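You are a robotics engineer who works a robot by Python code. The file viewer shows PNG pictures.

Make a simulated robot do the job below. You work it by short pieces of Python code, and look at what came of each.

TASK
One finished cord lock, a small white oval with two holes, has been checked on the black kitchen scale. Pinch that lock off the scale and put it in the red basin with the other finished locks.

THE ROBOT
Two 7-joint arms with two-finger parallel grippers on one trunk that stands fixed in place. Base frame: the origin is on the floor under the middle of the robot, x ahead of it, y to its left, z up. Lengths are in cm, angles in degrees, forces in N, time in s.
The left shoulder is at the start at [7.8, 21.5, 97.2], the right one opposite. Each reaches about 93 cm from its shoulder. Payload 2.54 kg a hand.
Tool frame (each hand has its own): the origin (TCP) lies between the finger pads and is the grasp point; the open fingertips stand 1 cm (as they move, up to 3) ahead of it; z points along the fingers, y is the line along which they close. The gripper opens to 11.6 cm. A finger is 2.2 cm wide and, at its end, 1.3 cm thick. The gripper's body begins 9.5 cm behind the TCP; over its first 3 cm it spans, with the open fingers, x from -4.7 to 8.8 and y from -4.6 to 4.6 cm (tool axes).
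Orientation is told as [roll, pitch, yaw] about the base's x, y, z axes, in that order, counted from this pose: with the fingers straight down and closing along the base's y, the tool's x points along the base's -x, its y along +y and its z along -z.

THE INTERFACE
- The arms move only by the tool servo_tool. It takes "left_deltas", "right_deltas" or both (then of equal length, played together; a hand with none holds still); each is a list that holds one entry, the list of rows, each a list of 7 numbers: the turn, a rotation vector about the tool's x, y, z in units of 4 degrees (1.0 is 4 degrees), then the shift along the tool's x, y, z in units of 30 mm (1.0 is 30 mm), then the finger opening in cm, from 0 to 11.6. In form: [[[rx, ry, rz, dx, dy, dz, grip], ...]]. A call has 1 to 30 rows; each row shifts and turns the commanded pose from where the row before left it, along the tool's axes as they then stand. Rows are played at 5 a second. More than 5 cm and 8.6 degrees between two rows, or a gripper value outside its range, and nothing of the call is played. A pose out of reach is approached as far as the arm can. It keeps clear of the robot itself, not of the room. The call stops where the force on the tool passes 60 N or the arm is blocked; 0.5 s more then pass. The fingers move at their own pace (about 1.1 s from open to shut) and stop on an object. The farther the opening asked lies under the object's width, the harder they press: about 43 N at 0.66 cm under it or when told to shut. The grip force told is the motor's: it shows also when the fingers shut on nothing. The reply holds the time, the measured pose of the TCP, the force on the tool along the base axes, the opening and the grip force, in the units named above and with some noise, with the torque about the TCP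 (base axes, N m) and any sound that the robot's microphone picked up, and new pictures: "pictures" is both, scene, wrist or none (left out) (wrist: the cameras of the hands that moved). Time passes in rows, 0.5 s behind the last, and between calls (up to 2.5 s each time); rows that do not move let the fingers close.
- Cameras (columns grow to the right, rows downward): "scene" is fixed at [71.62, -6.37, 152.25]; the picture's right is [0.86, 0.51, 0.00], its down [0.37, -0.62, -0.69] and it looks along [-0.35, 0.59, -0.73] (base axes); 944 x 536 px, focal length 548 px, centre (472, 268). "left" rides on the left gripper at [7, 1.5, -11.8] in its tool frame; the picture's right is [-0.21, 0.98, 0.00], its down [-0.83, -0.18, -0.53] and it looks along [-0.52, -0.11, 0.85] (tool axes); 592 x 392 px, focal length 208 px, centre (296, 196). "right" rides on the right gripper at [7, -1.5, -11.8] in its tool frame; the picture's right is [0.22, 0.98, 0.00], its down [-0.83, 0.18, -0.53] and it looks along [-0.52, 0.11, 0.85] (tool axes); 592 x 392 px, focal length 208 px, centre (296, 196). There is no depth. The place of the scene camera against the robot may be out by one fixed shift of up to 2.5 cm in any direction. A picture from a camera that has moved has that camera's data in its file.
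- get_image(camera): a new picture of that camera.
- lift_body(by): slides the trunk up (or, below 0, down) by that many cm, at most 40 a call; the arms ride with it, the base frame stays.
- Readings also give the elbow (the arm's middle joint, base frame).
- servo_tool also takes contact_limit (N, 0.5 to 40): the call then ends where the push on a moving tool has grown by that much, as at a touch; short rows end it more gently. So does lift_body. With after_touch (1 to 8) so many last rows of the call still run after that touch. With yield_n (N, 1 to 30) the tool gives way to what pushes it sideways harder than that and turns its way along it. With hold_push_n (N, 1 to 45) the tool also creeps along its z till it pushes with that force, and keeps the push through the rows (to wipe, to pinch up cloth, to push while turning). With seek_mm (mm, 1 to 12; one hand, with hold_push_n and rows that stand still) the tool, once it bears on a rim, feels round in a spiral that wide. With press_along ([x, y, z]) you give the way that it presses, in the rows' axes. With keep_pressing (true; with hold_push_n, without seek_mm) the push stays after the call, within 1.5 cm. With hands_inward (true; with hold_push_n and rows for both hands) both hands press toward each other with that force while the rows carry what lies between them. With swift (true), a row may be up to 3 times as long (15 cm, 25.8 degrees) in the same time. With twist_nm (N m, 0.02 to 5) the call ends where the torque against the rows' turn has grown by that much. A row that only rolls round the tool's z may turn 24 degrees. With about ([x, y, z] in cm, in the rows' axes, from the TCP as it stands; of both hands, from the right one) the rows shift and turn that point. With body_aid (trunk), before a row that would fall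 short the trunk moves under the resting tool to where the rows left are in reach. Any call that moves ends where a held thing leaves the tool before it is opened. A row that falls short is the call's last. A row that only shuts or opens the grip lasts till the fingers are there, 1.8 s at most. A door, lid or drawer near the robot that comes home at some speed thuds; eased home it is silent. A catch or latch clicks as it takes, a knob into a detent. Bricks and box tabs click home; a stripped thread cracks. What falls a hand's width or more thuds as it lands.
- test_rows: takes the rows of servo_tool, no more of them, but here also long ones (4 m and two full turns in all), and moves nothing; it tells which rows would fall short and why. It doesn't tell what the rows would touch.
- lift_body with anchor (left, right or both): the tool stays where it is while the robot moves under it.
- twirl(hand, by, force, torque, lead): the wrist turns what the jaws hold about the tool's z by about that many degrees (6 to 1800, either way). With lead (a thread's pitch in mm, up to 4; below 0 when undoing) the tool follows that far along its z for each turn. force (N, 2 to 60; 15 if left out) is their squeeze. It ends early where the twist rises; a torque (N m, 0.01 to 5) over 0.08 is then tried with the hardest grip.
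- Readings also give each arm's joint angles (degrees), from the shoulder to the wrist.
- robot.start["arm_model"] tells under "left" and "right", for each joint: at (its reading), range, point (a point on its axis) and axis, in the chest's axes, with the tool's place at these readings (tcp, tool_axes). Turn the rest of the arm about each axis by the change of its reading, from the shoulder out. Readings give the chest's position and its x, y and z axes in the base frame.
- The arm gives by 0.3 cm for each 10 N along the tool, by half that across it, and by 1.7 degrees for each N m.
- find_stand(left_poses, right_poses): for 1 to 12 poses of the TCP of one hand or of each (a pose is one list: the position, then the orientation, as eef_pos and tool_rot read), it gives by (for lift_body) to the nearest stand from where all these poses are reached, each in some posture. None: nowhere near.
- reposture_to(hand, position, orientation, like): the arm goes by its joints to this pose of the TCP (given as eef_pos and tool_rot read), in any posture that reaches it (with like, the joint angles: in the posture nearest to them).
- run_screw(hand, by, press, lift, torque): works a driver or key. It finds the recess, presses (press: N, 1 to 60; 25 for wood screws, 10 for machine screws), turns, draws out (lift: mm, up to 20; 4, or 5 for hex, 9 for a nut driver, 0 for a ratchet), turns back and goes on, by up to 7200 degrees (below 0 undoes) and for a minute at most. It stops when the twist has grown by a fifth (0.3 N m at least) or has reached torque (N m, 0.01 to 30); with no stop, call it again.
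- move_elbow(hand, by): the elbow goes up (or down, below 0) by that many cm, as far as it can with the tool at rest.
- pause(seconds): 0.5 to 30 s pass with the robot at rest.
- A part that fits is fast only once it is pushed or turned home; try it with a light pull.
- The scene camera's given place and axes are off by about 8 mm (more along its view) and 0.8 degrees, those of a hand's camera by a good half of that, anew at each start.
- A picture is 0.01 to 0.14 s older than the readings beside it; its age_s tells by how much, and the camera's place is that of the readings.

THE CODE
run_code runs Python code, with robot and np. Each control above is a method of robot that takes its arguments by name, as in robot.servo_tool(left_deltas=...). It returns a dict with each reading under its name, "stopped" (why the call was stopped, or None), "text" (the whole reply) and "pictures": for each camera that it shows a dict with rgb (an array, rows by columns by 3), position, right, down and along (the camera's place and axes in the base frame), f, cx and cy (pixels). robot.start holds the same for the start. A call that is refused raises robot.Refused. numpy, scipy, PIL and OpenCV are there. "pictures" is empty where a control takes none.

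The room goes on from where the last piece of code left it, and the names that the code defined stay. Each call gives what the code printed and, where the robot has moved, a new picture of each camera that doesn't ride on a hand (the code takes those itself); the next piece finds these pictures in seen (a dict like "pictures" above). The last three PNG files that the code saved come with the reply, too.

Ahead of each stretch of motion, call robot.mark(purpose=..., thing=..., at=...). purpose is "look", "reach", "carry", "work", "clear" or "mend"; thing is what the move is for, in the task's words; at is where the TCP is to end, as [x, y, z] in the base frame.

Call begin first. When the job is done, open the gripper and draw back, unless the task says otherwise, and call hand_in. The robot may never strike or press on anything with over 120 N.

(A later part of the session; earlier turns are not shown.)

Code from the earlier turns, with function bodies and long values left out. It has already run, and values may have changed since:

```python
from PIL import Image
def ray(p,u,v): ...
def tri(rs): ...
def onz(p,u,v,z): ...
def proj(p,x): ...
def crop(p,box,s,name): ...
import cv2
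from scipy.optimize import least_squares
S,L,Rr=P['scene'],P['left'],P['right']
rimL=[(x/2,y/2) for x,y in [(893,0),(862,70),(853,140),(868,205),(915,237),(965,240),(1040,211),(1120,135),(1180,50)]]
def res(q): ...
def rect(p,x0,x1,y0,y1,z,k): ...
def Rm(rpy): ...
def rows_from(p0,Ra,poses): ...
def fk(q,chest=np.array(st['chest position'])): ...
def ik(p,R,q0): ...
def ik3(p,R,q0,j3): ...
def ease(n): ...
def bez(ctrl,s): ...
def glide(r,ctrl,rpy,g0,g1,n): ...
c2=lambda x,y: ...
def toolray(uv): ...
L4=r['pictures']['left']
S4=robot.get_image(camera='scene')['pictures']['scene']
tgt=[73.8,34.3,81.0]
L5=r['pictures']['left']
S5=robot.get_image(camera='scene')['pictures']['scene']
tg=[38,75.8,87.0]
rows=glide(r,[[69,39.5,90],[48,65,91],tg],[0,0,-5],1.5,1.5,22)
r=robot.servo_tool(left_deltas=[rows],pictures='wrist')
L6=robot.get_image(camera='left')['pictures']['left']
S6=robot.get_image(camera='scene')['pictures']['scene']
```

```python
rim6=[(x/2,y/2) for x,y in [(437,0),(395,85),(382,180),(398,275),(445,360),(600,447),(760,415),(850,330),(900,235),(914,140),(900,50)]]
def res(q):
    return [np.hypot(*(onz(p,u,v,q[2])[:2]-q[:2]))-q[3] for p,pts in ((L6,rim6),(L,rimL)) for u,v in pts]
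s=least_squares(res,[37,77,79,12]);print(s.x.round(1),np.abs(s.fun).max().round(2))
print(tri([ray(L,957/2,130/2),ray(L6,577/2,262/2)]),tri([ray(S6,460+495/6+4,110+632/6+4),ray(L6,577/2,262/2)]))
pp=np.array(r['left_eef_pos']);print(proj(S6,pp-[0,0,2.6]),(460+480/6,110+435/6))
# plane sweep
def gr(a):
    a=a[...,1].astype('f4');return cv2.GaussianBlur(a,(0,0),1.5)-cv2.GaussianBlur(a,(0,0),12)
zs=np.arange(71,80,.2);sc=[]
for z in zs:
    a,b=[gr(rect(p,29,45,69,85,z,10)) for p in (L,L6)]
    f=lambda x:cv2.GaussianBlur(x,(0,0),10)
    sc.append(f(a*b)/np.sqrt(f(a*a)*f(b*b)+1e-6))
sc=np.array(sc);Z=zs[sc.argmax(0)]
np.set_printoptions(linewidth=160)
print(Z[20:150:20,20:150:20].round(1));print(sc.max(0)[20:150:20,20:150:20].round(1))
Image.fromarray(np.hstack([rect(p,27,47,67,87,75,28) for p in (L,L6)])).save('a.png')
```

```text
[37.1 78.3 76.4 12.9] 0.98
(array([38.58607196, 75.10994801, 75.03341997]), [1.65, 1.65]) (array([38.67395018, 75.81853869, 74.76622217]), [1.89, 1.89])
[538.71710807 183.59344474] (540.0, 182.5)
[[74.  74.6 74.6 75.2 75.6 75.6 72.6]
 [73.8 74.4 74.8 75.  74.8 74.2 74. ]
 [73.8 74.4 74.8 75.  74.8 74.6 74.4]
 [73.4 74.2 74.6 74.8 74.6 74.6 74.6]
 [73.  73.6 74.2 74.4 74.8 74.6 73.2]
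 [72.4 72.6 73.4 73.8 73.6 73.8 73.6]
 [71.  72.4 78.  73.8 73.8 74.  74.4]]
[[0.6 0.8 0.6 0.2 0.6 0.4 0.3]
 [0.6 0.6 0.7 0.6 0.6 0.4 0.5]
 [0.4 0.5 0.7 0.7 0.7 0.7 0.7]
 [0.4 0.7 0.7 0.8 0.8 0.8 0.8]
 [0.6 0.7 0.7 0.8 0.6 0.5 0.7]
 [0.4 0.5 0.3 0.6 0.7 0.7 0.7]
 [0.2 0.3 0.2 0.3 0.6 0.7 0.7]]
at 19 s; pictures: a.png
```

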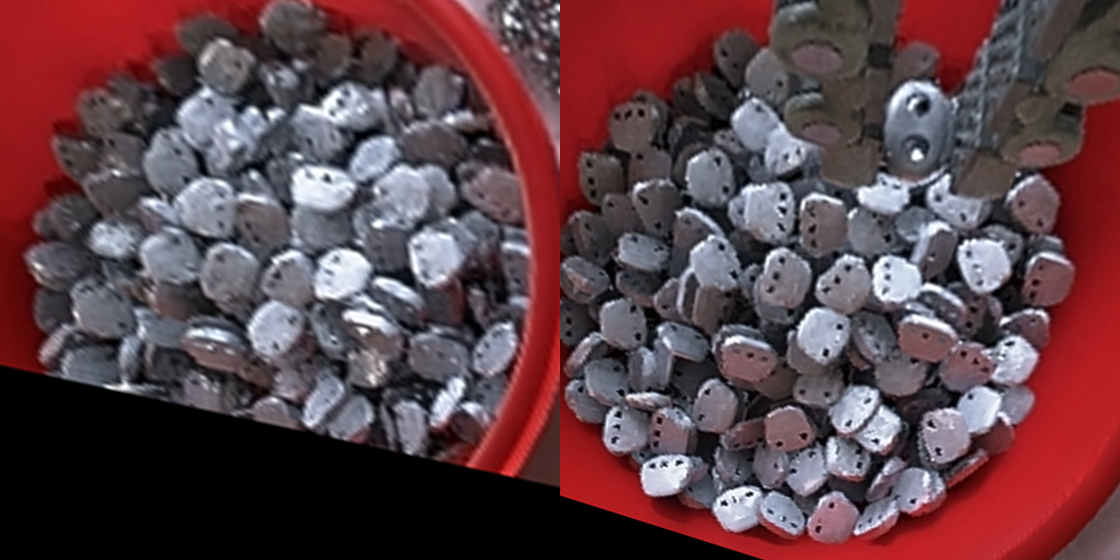

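```python
tg=[37.3,77.6,78.4]
rows=glide(r,[[37.3,77.6,82],tg],[0,0,-5],1.5,1.5,14)
robot.mark(purpose='carry',thing='finished cord lock into the red basin',at=tg)
r=robot.servo_tool(left_deltas=[rows],contact_limit=2.5,pictures='wrist')
print({k:r[k] for k in r if k.startswith('left') or k=='stopped'})
L7=robot.get_image(camera='left')['pictures']['left'];crop(L7,(176,60,416,240),5,'l.png')
S7=robot.get_image(camera='scene')['pictures']['scene'];crop(S7,(460,110,620,260),6,'a.png')
sc=[]
for z in zs:
    a,b=[gr(rect(p,29,45,69,85,z,10)) for p in (L7,L6)]
    f=lambda x:cv2.GaussianBlur(x,(0,0),6)
    sc.append(f(a*b)/np.sqrt(f(a*a)*f(b*b)+1e-6))
sc=np.array(sc);Z=zs[sc.argmax(0)]
print(Z[40:125:10,45:130:10].round(1));print(sc.max(0)[40:125:10,45:130:10].round(1))
```

```text
{'stopped': None, 'left_eef_pos': [37.24, 77.6, 78.55], 'left_tool_rot': [0.1, 0.2, -5.0], 'left_contact_force': [-0.6, -0.5, -0.1], 'left_torque': [0.0, -0.03, -0.01], 'left_grip_width': 1.63, 'left_grip_force': 4.4, 'left_joint angles': [92.8, 88.1, -83.1, 53.2, 84.1, -97.8, -40.3], 'left_elbow': [10.9, 56.49, 97.89], "left joints allow a turn about the tool's z of": [130.0, -210.0]}
[[75.  79.8 74.  79.8 74.2 74.  73.2 76.6 79.8]
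 [71.  71.  76.  79.8 74.6 74.4 73.8 71.  71.8]
 [72.2 71.  71.  77.  75.4 75.  72.2 72.  73.2]
 [72.8 71.  71.  71.  79.8 79.8 72.6 73.2 73.4]
 [72.2 72.  71.8 71.  71.2 71.2 73.4 73.6 73.4]
 [72.8 71.2 72.8 71.8 73.  73.  74.2 74.4 74. ]
 [73.4 71.8 73.4 73.2 73.4 73.2 72.8 75.  74.6]
 [71.  71.  74.2 74.  73.2 72.4 73.2 73.4 73. ]
 [71.  71.  72.  73.  72.8 72.2 72.  71.  73.6]]
[[0.3 0.1 0.1 0.5 0.5 0.5 0.4 0.2 0.4]
 [0.2 0.1 0.2 0.3 0.6 0.5 0.4 0.  0.1]
 [0.6 0.3 0.2 0.  0.2 0.3 0.3 0.4 0.7]
 [0.7 0.6 0.4 0.2 0.1 0.4 0.3 0.7 0.9]
 [0.9 0.7 0.6 0.5 0.3 0.3 0.5 0.6 0.8]
 [0.9 0.6 0.5 0.7 0.7 0.8 0.6 0.4 0.5]
 [0.6 0.6 0.5 0.8 0.8 0.9 0.7 0.7 0.5]
 [0.5 0.6 0.5 0.8 0.9 0.9 0.9 0.9 0.8]
 [0.9 0.9 0.8 0.7 0.9 0.9 0.9 0.7 0.8]]
at 24 s; pictures: scene, l.png, a.png
```

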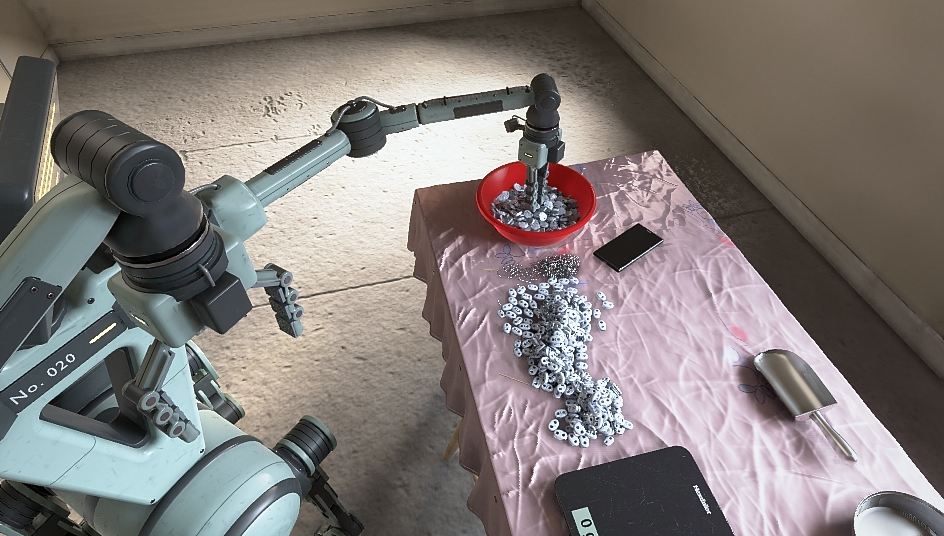

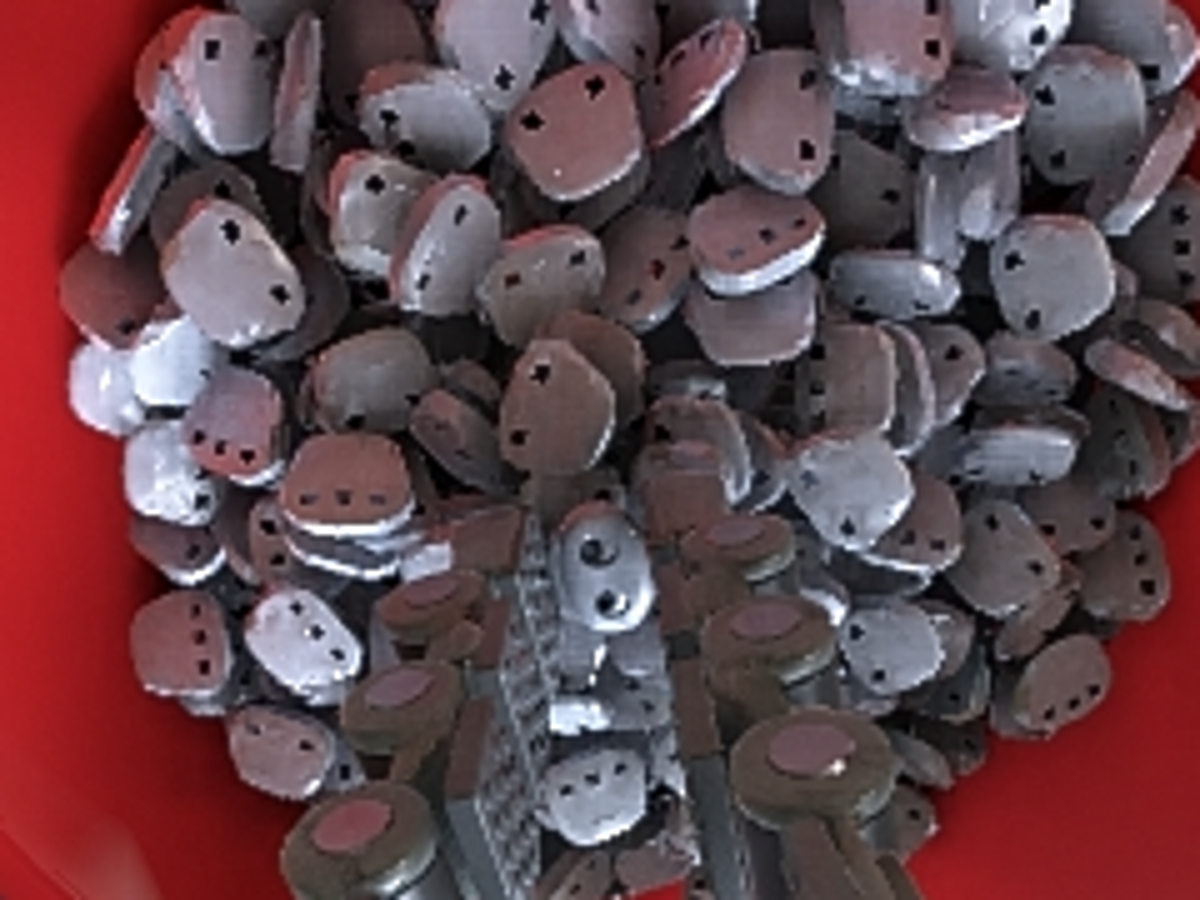

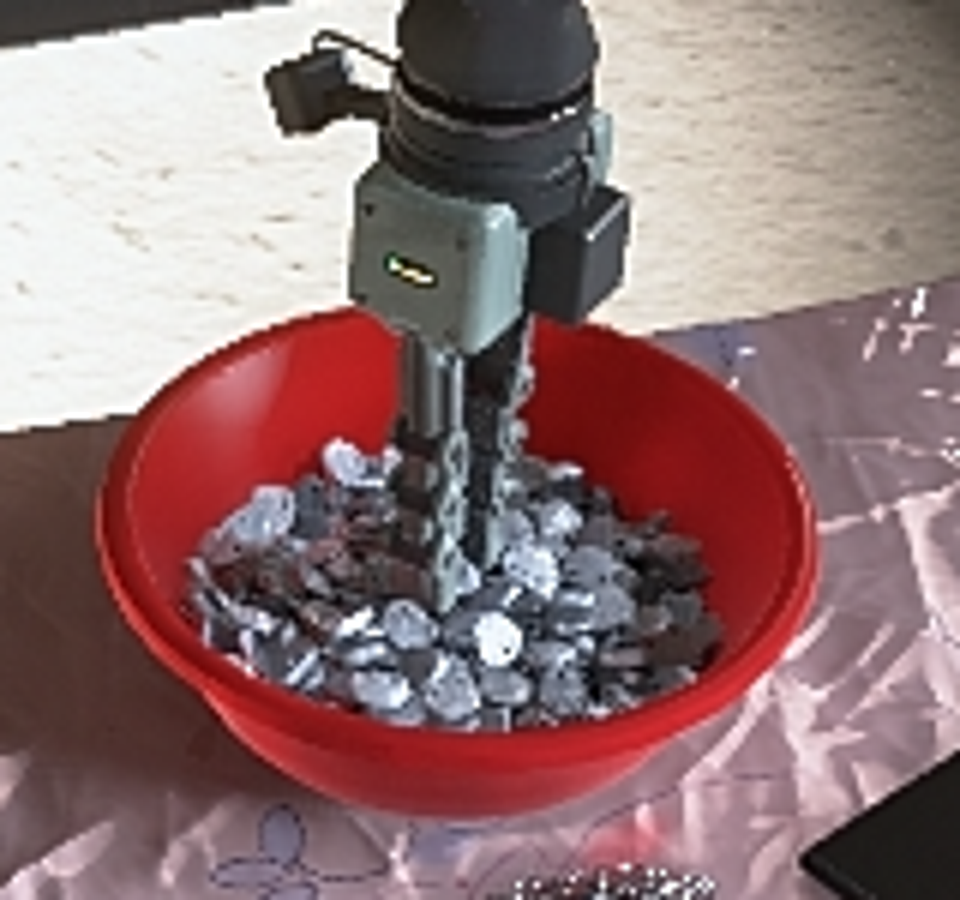

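```python
robot.mark(purpose='clear',thing='finished cord lock in the red basin',at=[37.3,77.6,78.5])
rows=[[0,0,0,0,0,0,w] for w in (1.85,2.2,3.2)]
r=robot.servo_tool(left_deltas=[rows],pictures='wrist')
print(r['text'])
L8=robot.get_image(camera='left')['pictures']['left'];crop(L8,(176,60,416,240),5,'l.png')
```

```text
clock: 24.8
left_eef_pos: [37.19, 77.56, 78.45]
left_tool_rot: [0.1, 0.2, -5.0]
left_contact_force: [-0.2, 0.3, 1.1]
left_mean force: [0.04, 0.01, -0.05]
left_torque: [-0.02, -0.02, -0.02]
left_grip_width: 3.22
left_grip_force: 0.2
left_joint angles: [92.7, 88.1, -83.2, 53.2, 84.2, -97.7, -40.3]
left_elbow: [10.9, 56.49, 97.89]
right_eef_pos: [40.19, 6.22, 108.87]
right_tool_rot: [0.0, 0.1, 0.1]
right_contact_force: [0.7, 0.1, -0.2]
right_mean force: [0.03, -0.4, 0.01]
right_torque: [0.0, 0.02, -0.01]
right_grip_width: 11.59
right_grip_force: 0.0
right_joint angles: [123.2, 7.2, -70.7, 80.6, -58.0, 115.1, -93.5]
right_elbow: [36.79, -24.01, 117.11]
left joints allow a turn about the tool's z of: [130.0, -210.0]
trunk travel left (down, up): [-21.0, 7.9]
chest position: [4.81, -0.02, 97.29]
chest axes: [[1.0, 0.0, 0.0], [0.0, 1.0, 0.0], [0.0, 0.0, 1.0]]
at 25 s; pictures: scene, l.png
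```

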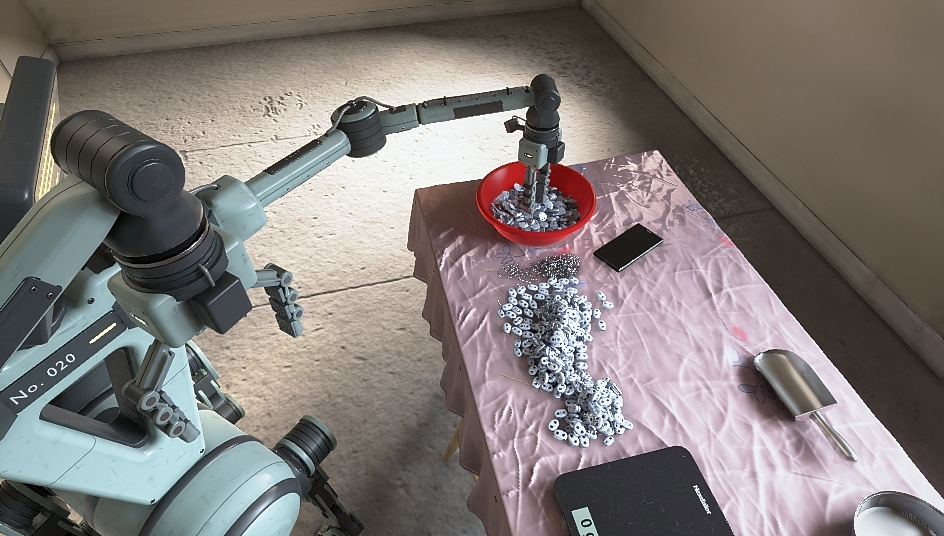

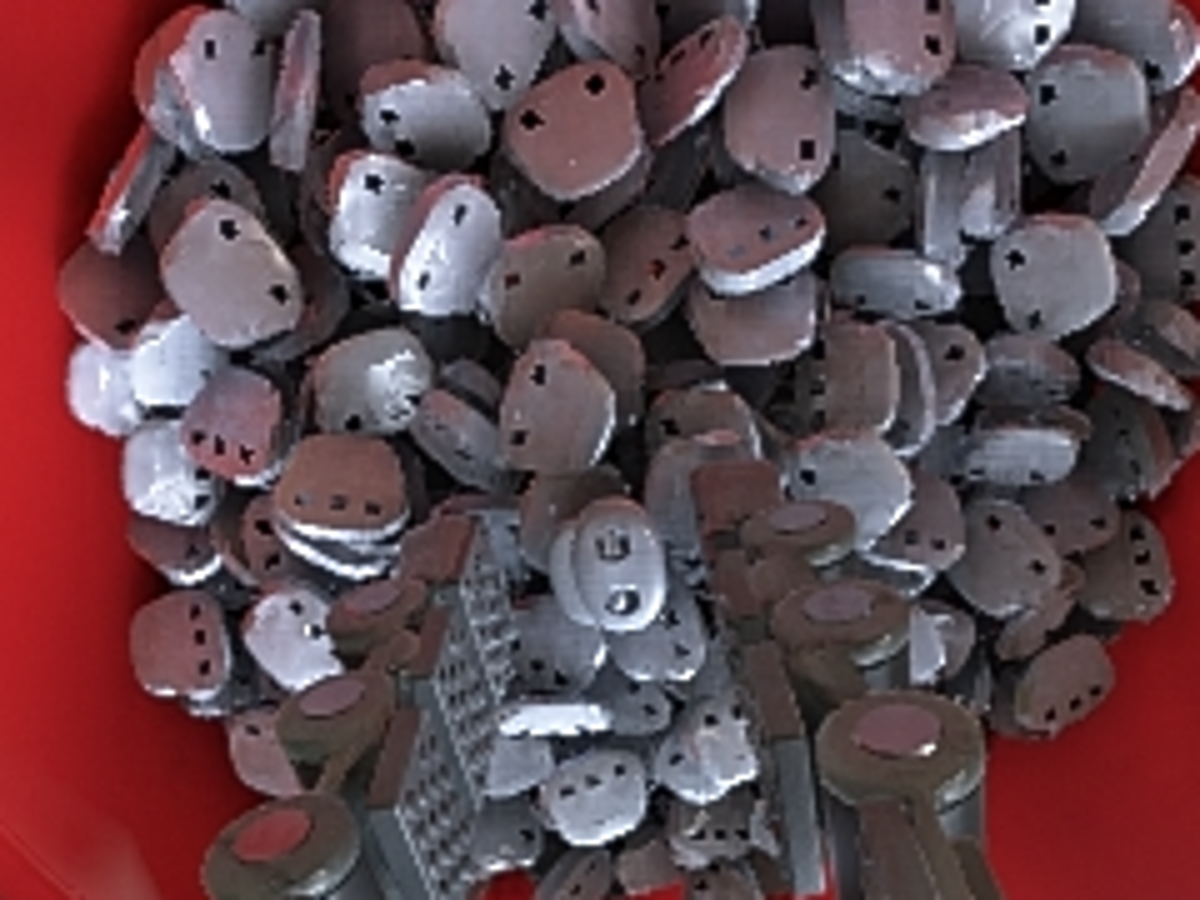

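```python
tg=[37.0,73.0,95.0]
rows=glide(r,[[37.2,77.6,88],tg],[8,-5,-5],3.2,11.6,10)
for row,w in zip(rows,[3.2,3.2,3.6,4.6,6,7.5,9,10.4,11.6,11.6]):row[6]=w
t=robot.test_rows(left_deltas=[rows])['text'];print(t)
if 'every row' in t:
    robot.mark(purpose='clear',thing='red basin',at=tg)
    r=robot.servo_tool(left_deltas=[rows]);print(r['text'])
    L9=robot.get_image(camera='left')['pictures']['left']
    u,v=proj(L9,[37.2,77.8,75.6]).astype(int);crop(L9,(u-70,max(v-55,0),u+70,v+55),8,'l.png')
    S9=robot.get_image(camera='scene')['pictures']['scene']
    Image.fromarray(np.hstack([S['rgb'][130:,400:],S9['rgb'][130:,400:]])).save('a.png')
```

```text
every row is in reach
clock: 29.1
left_eef_pos: [37.17, 73.05, 95.03]
left_tool_rot: [7.7, -5.1, -4.9]
left_contact_force: [-0.4, 0.6, 0.2]
left_torque: [-0.03, 0.0, -0.01]
left_grip_width: 11.58
left_grip_force: 0.0
left_joint angles: [167.6, 87.9, -132.1, 68.1, 72.5, -115.2, -31.4]
left_elbow: [9.81, 56.53, 99.76]
right_eef_pos: [40.19, 6.23, 108.88]
right_tool_rot: [0.0, 0.1, 0.1]
right_contact_force: [-1.5, 1.1, 1.1]
right_torque: [0.01, -0.03, 0.0]
right_grip_width: 11.59
right_grip_force: 0.0
right_joint angles: [123.2, 7.3, -70.9, 80.8, -58.0, 114.9, -93.5]
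right_elbow: [36.69, -24.25, 117.33]
left joints allow a turn about the tool's z of: [140.0, -200.0]
trunk travel left (down, up): [-21.0, 7.9]
chest position: [4.79, -0.02, 97.58]
chest axes: [[1.0, 0.0, 0.0001], [0.0, 1.0, 0.0], [-0.0001, 0.0, 1.0]]
at 29 s; pictures: scene, l.png, a.png
```

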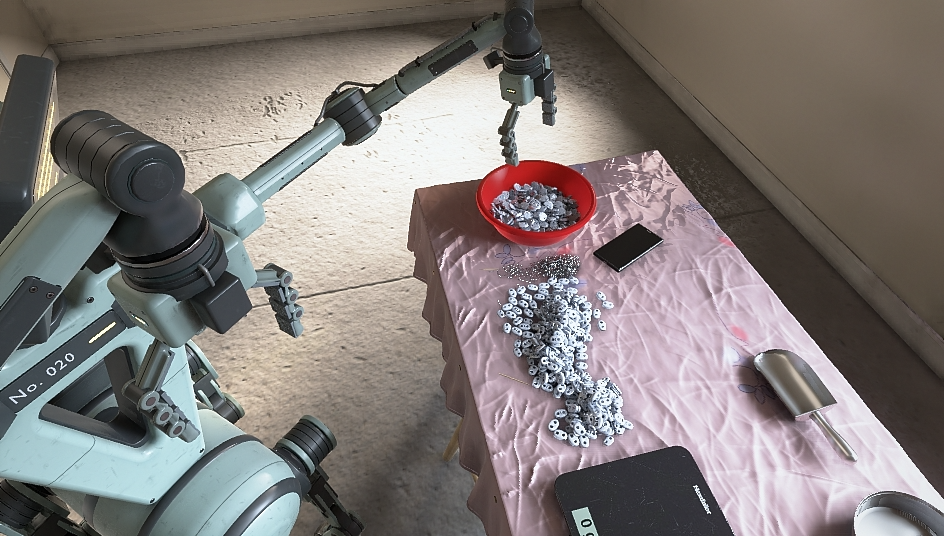

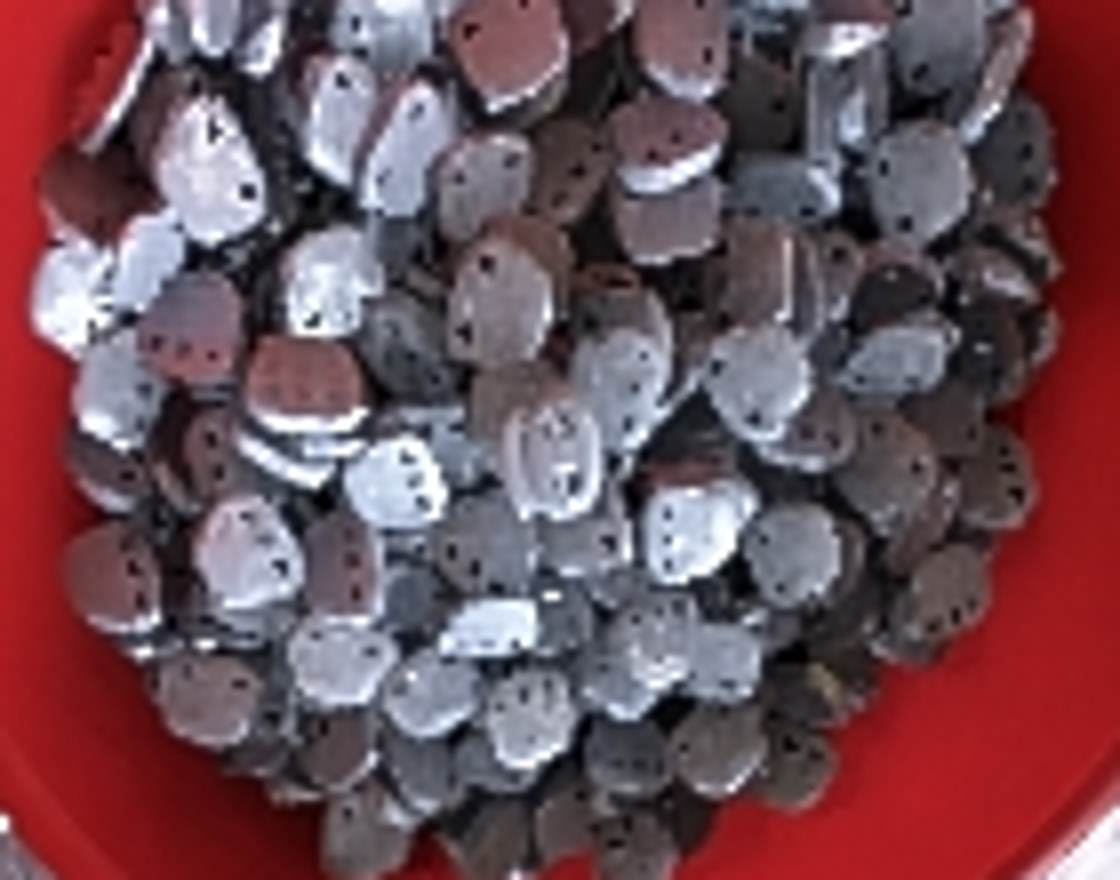

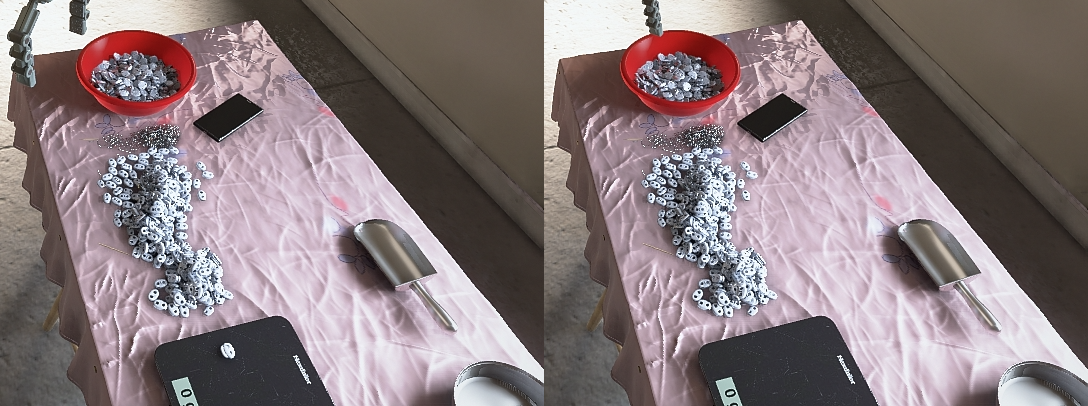

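Request:
hand_in()

```text
Handed in.
```

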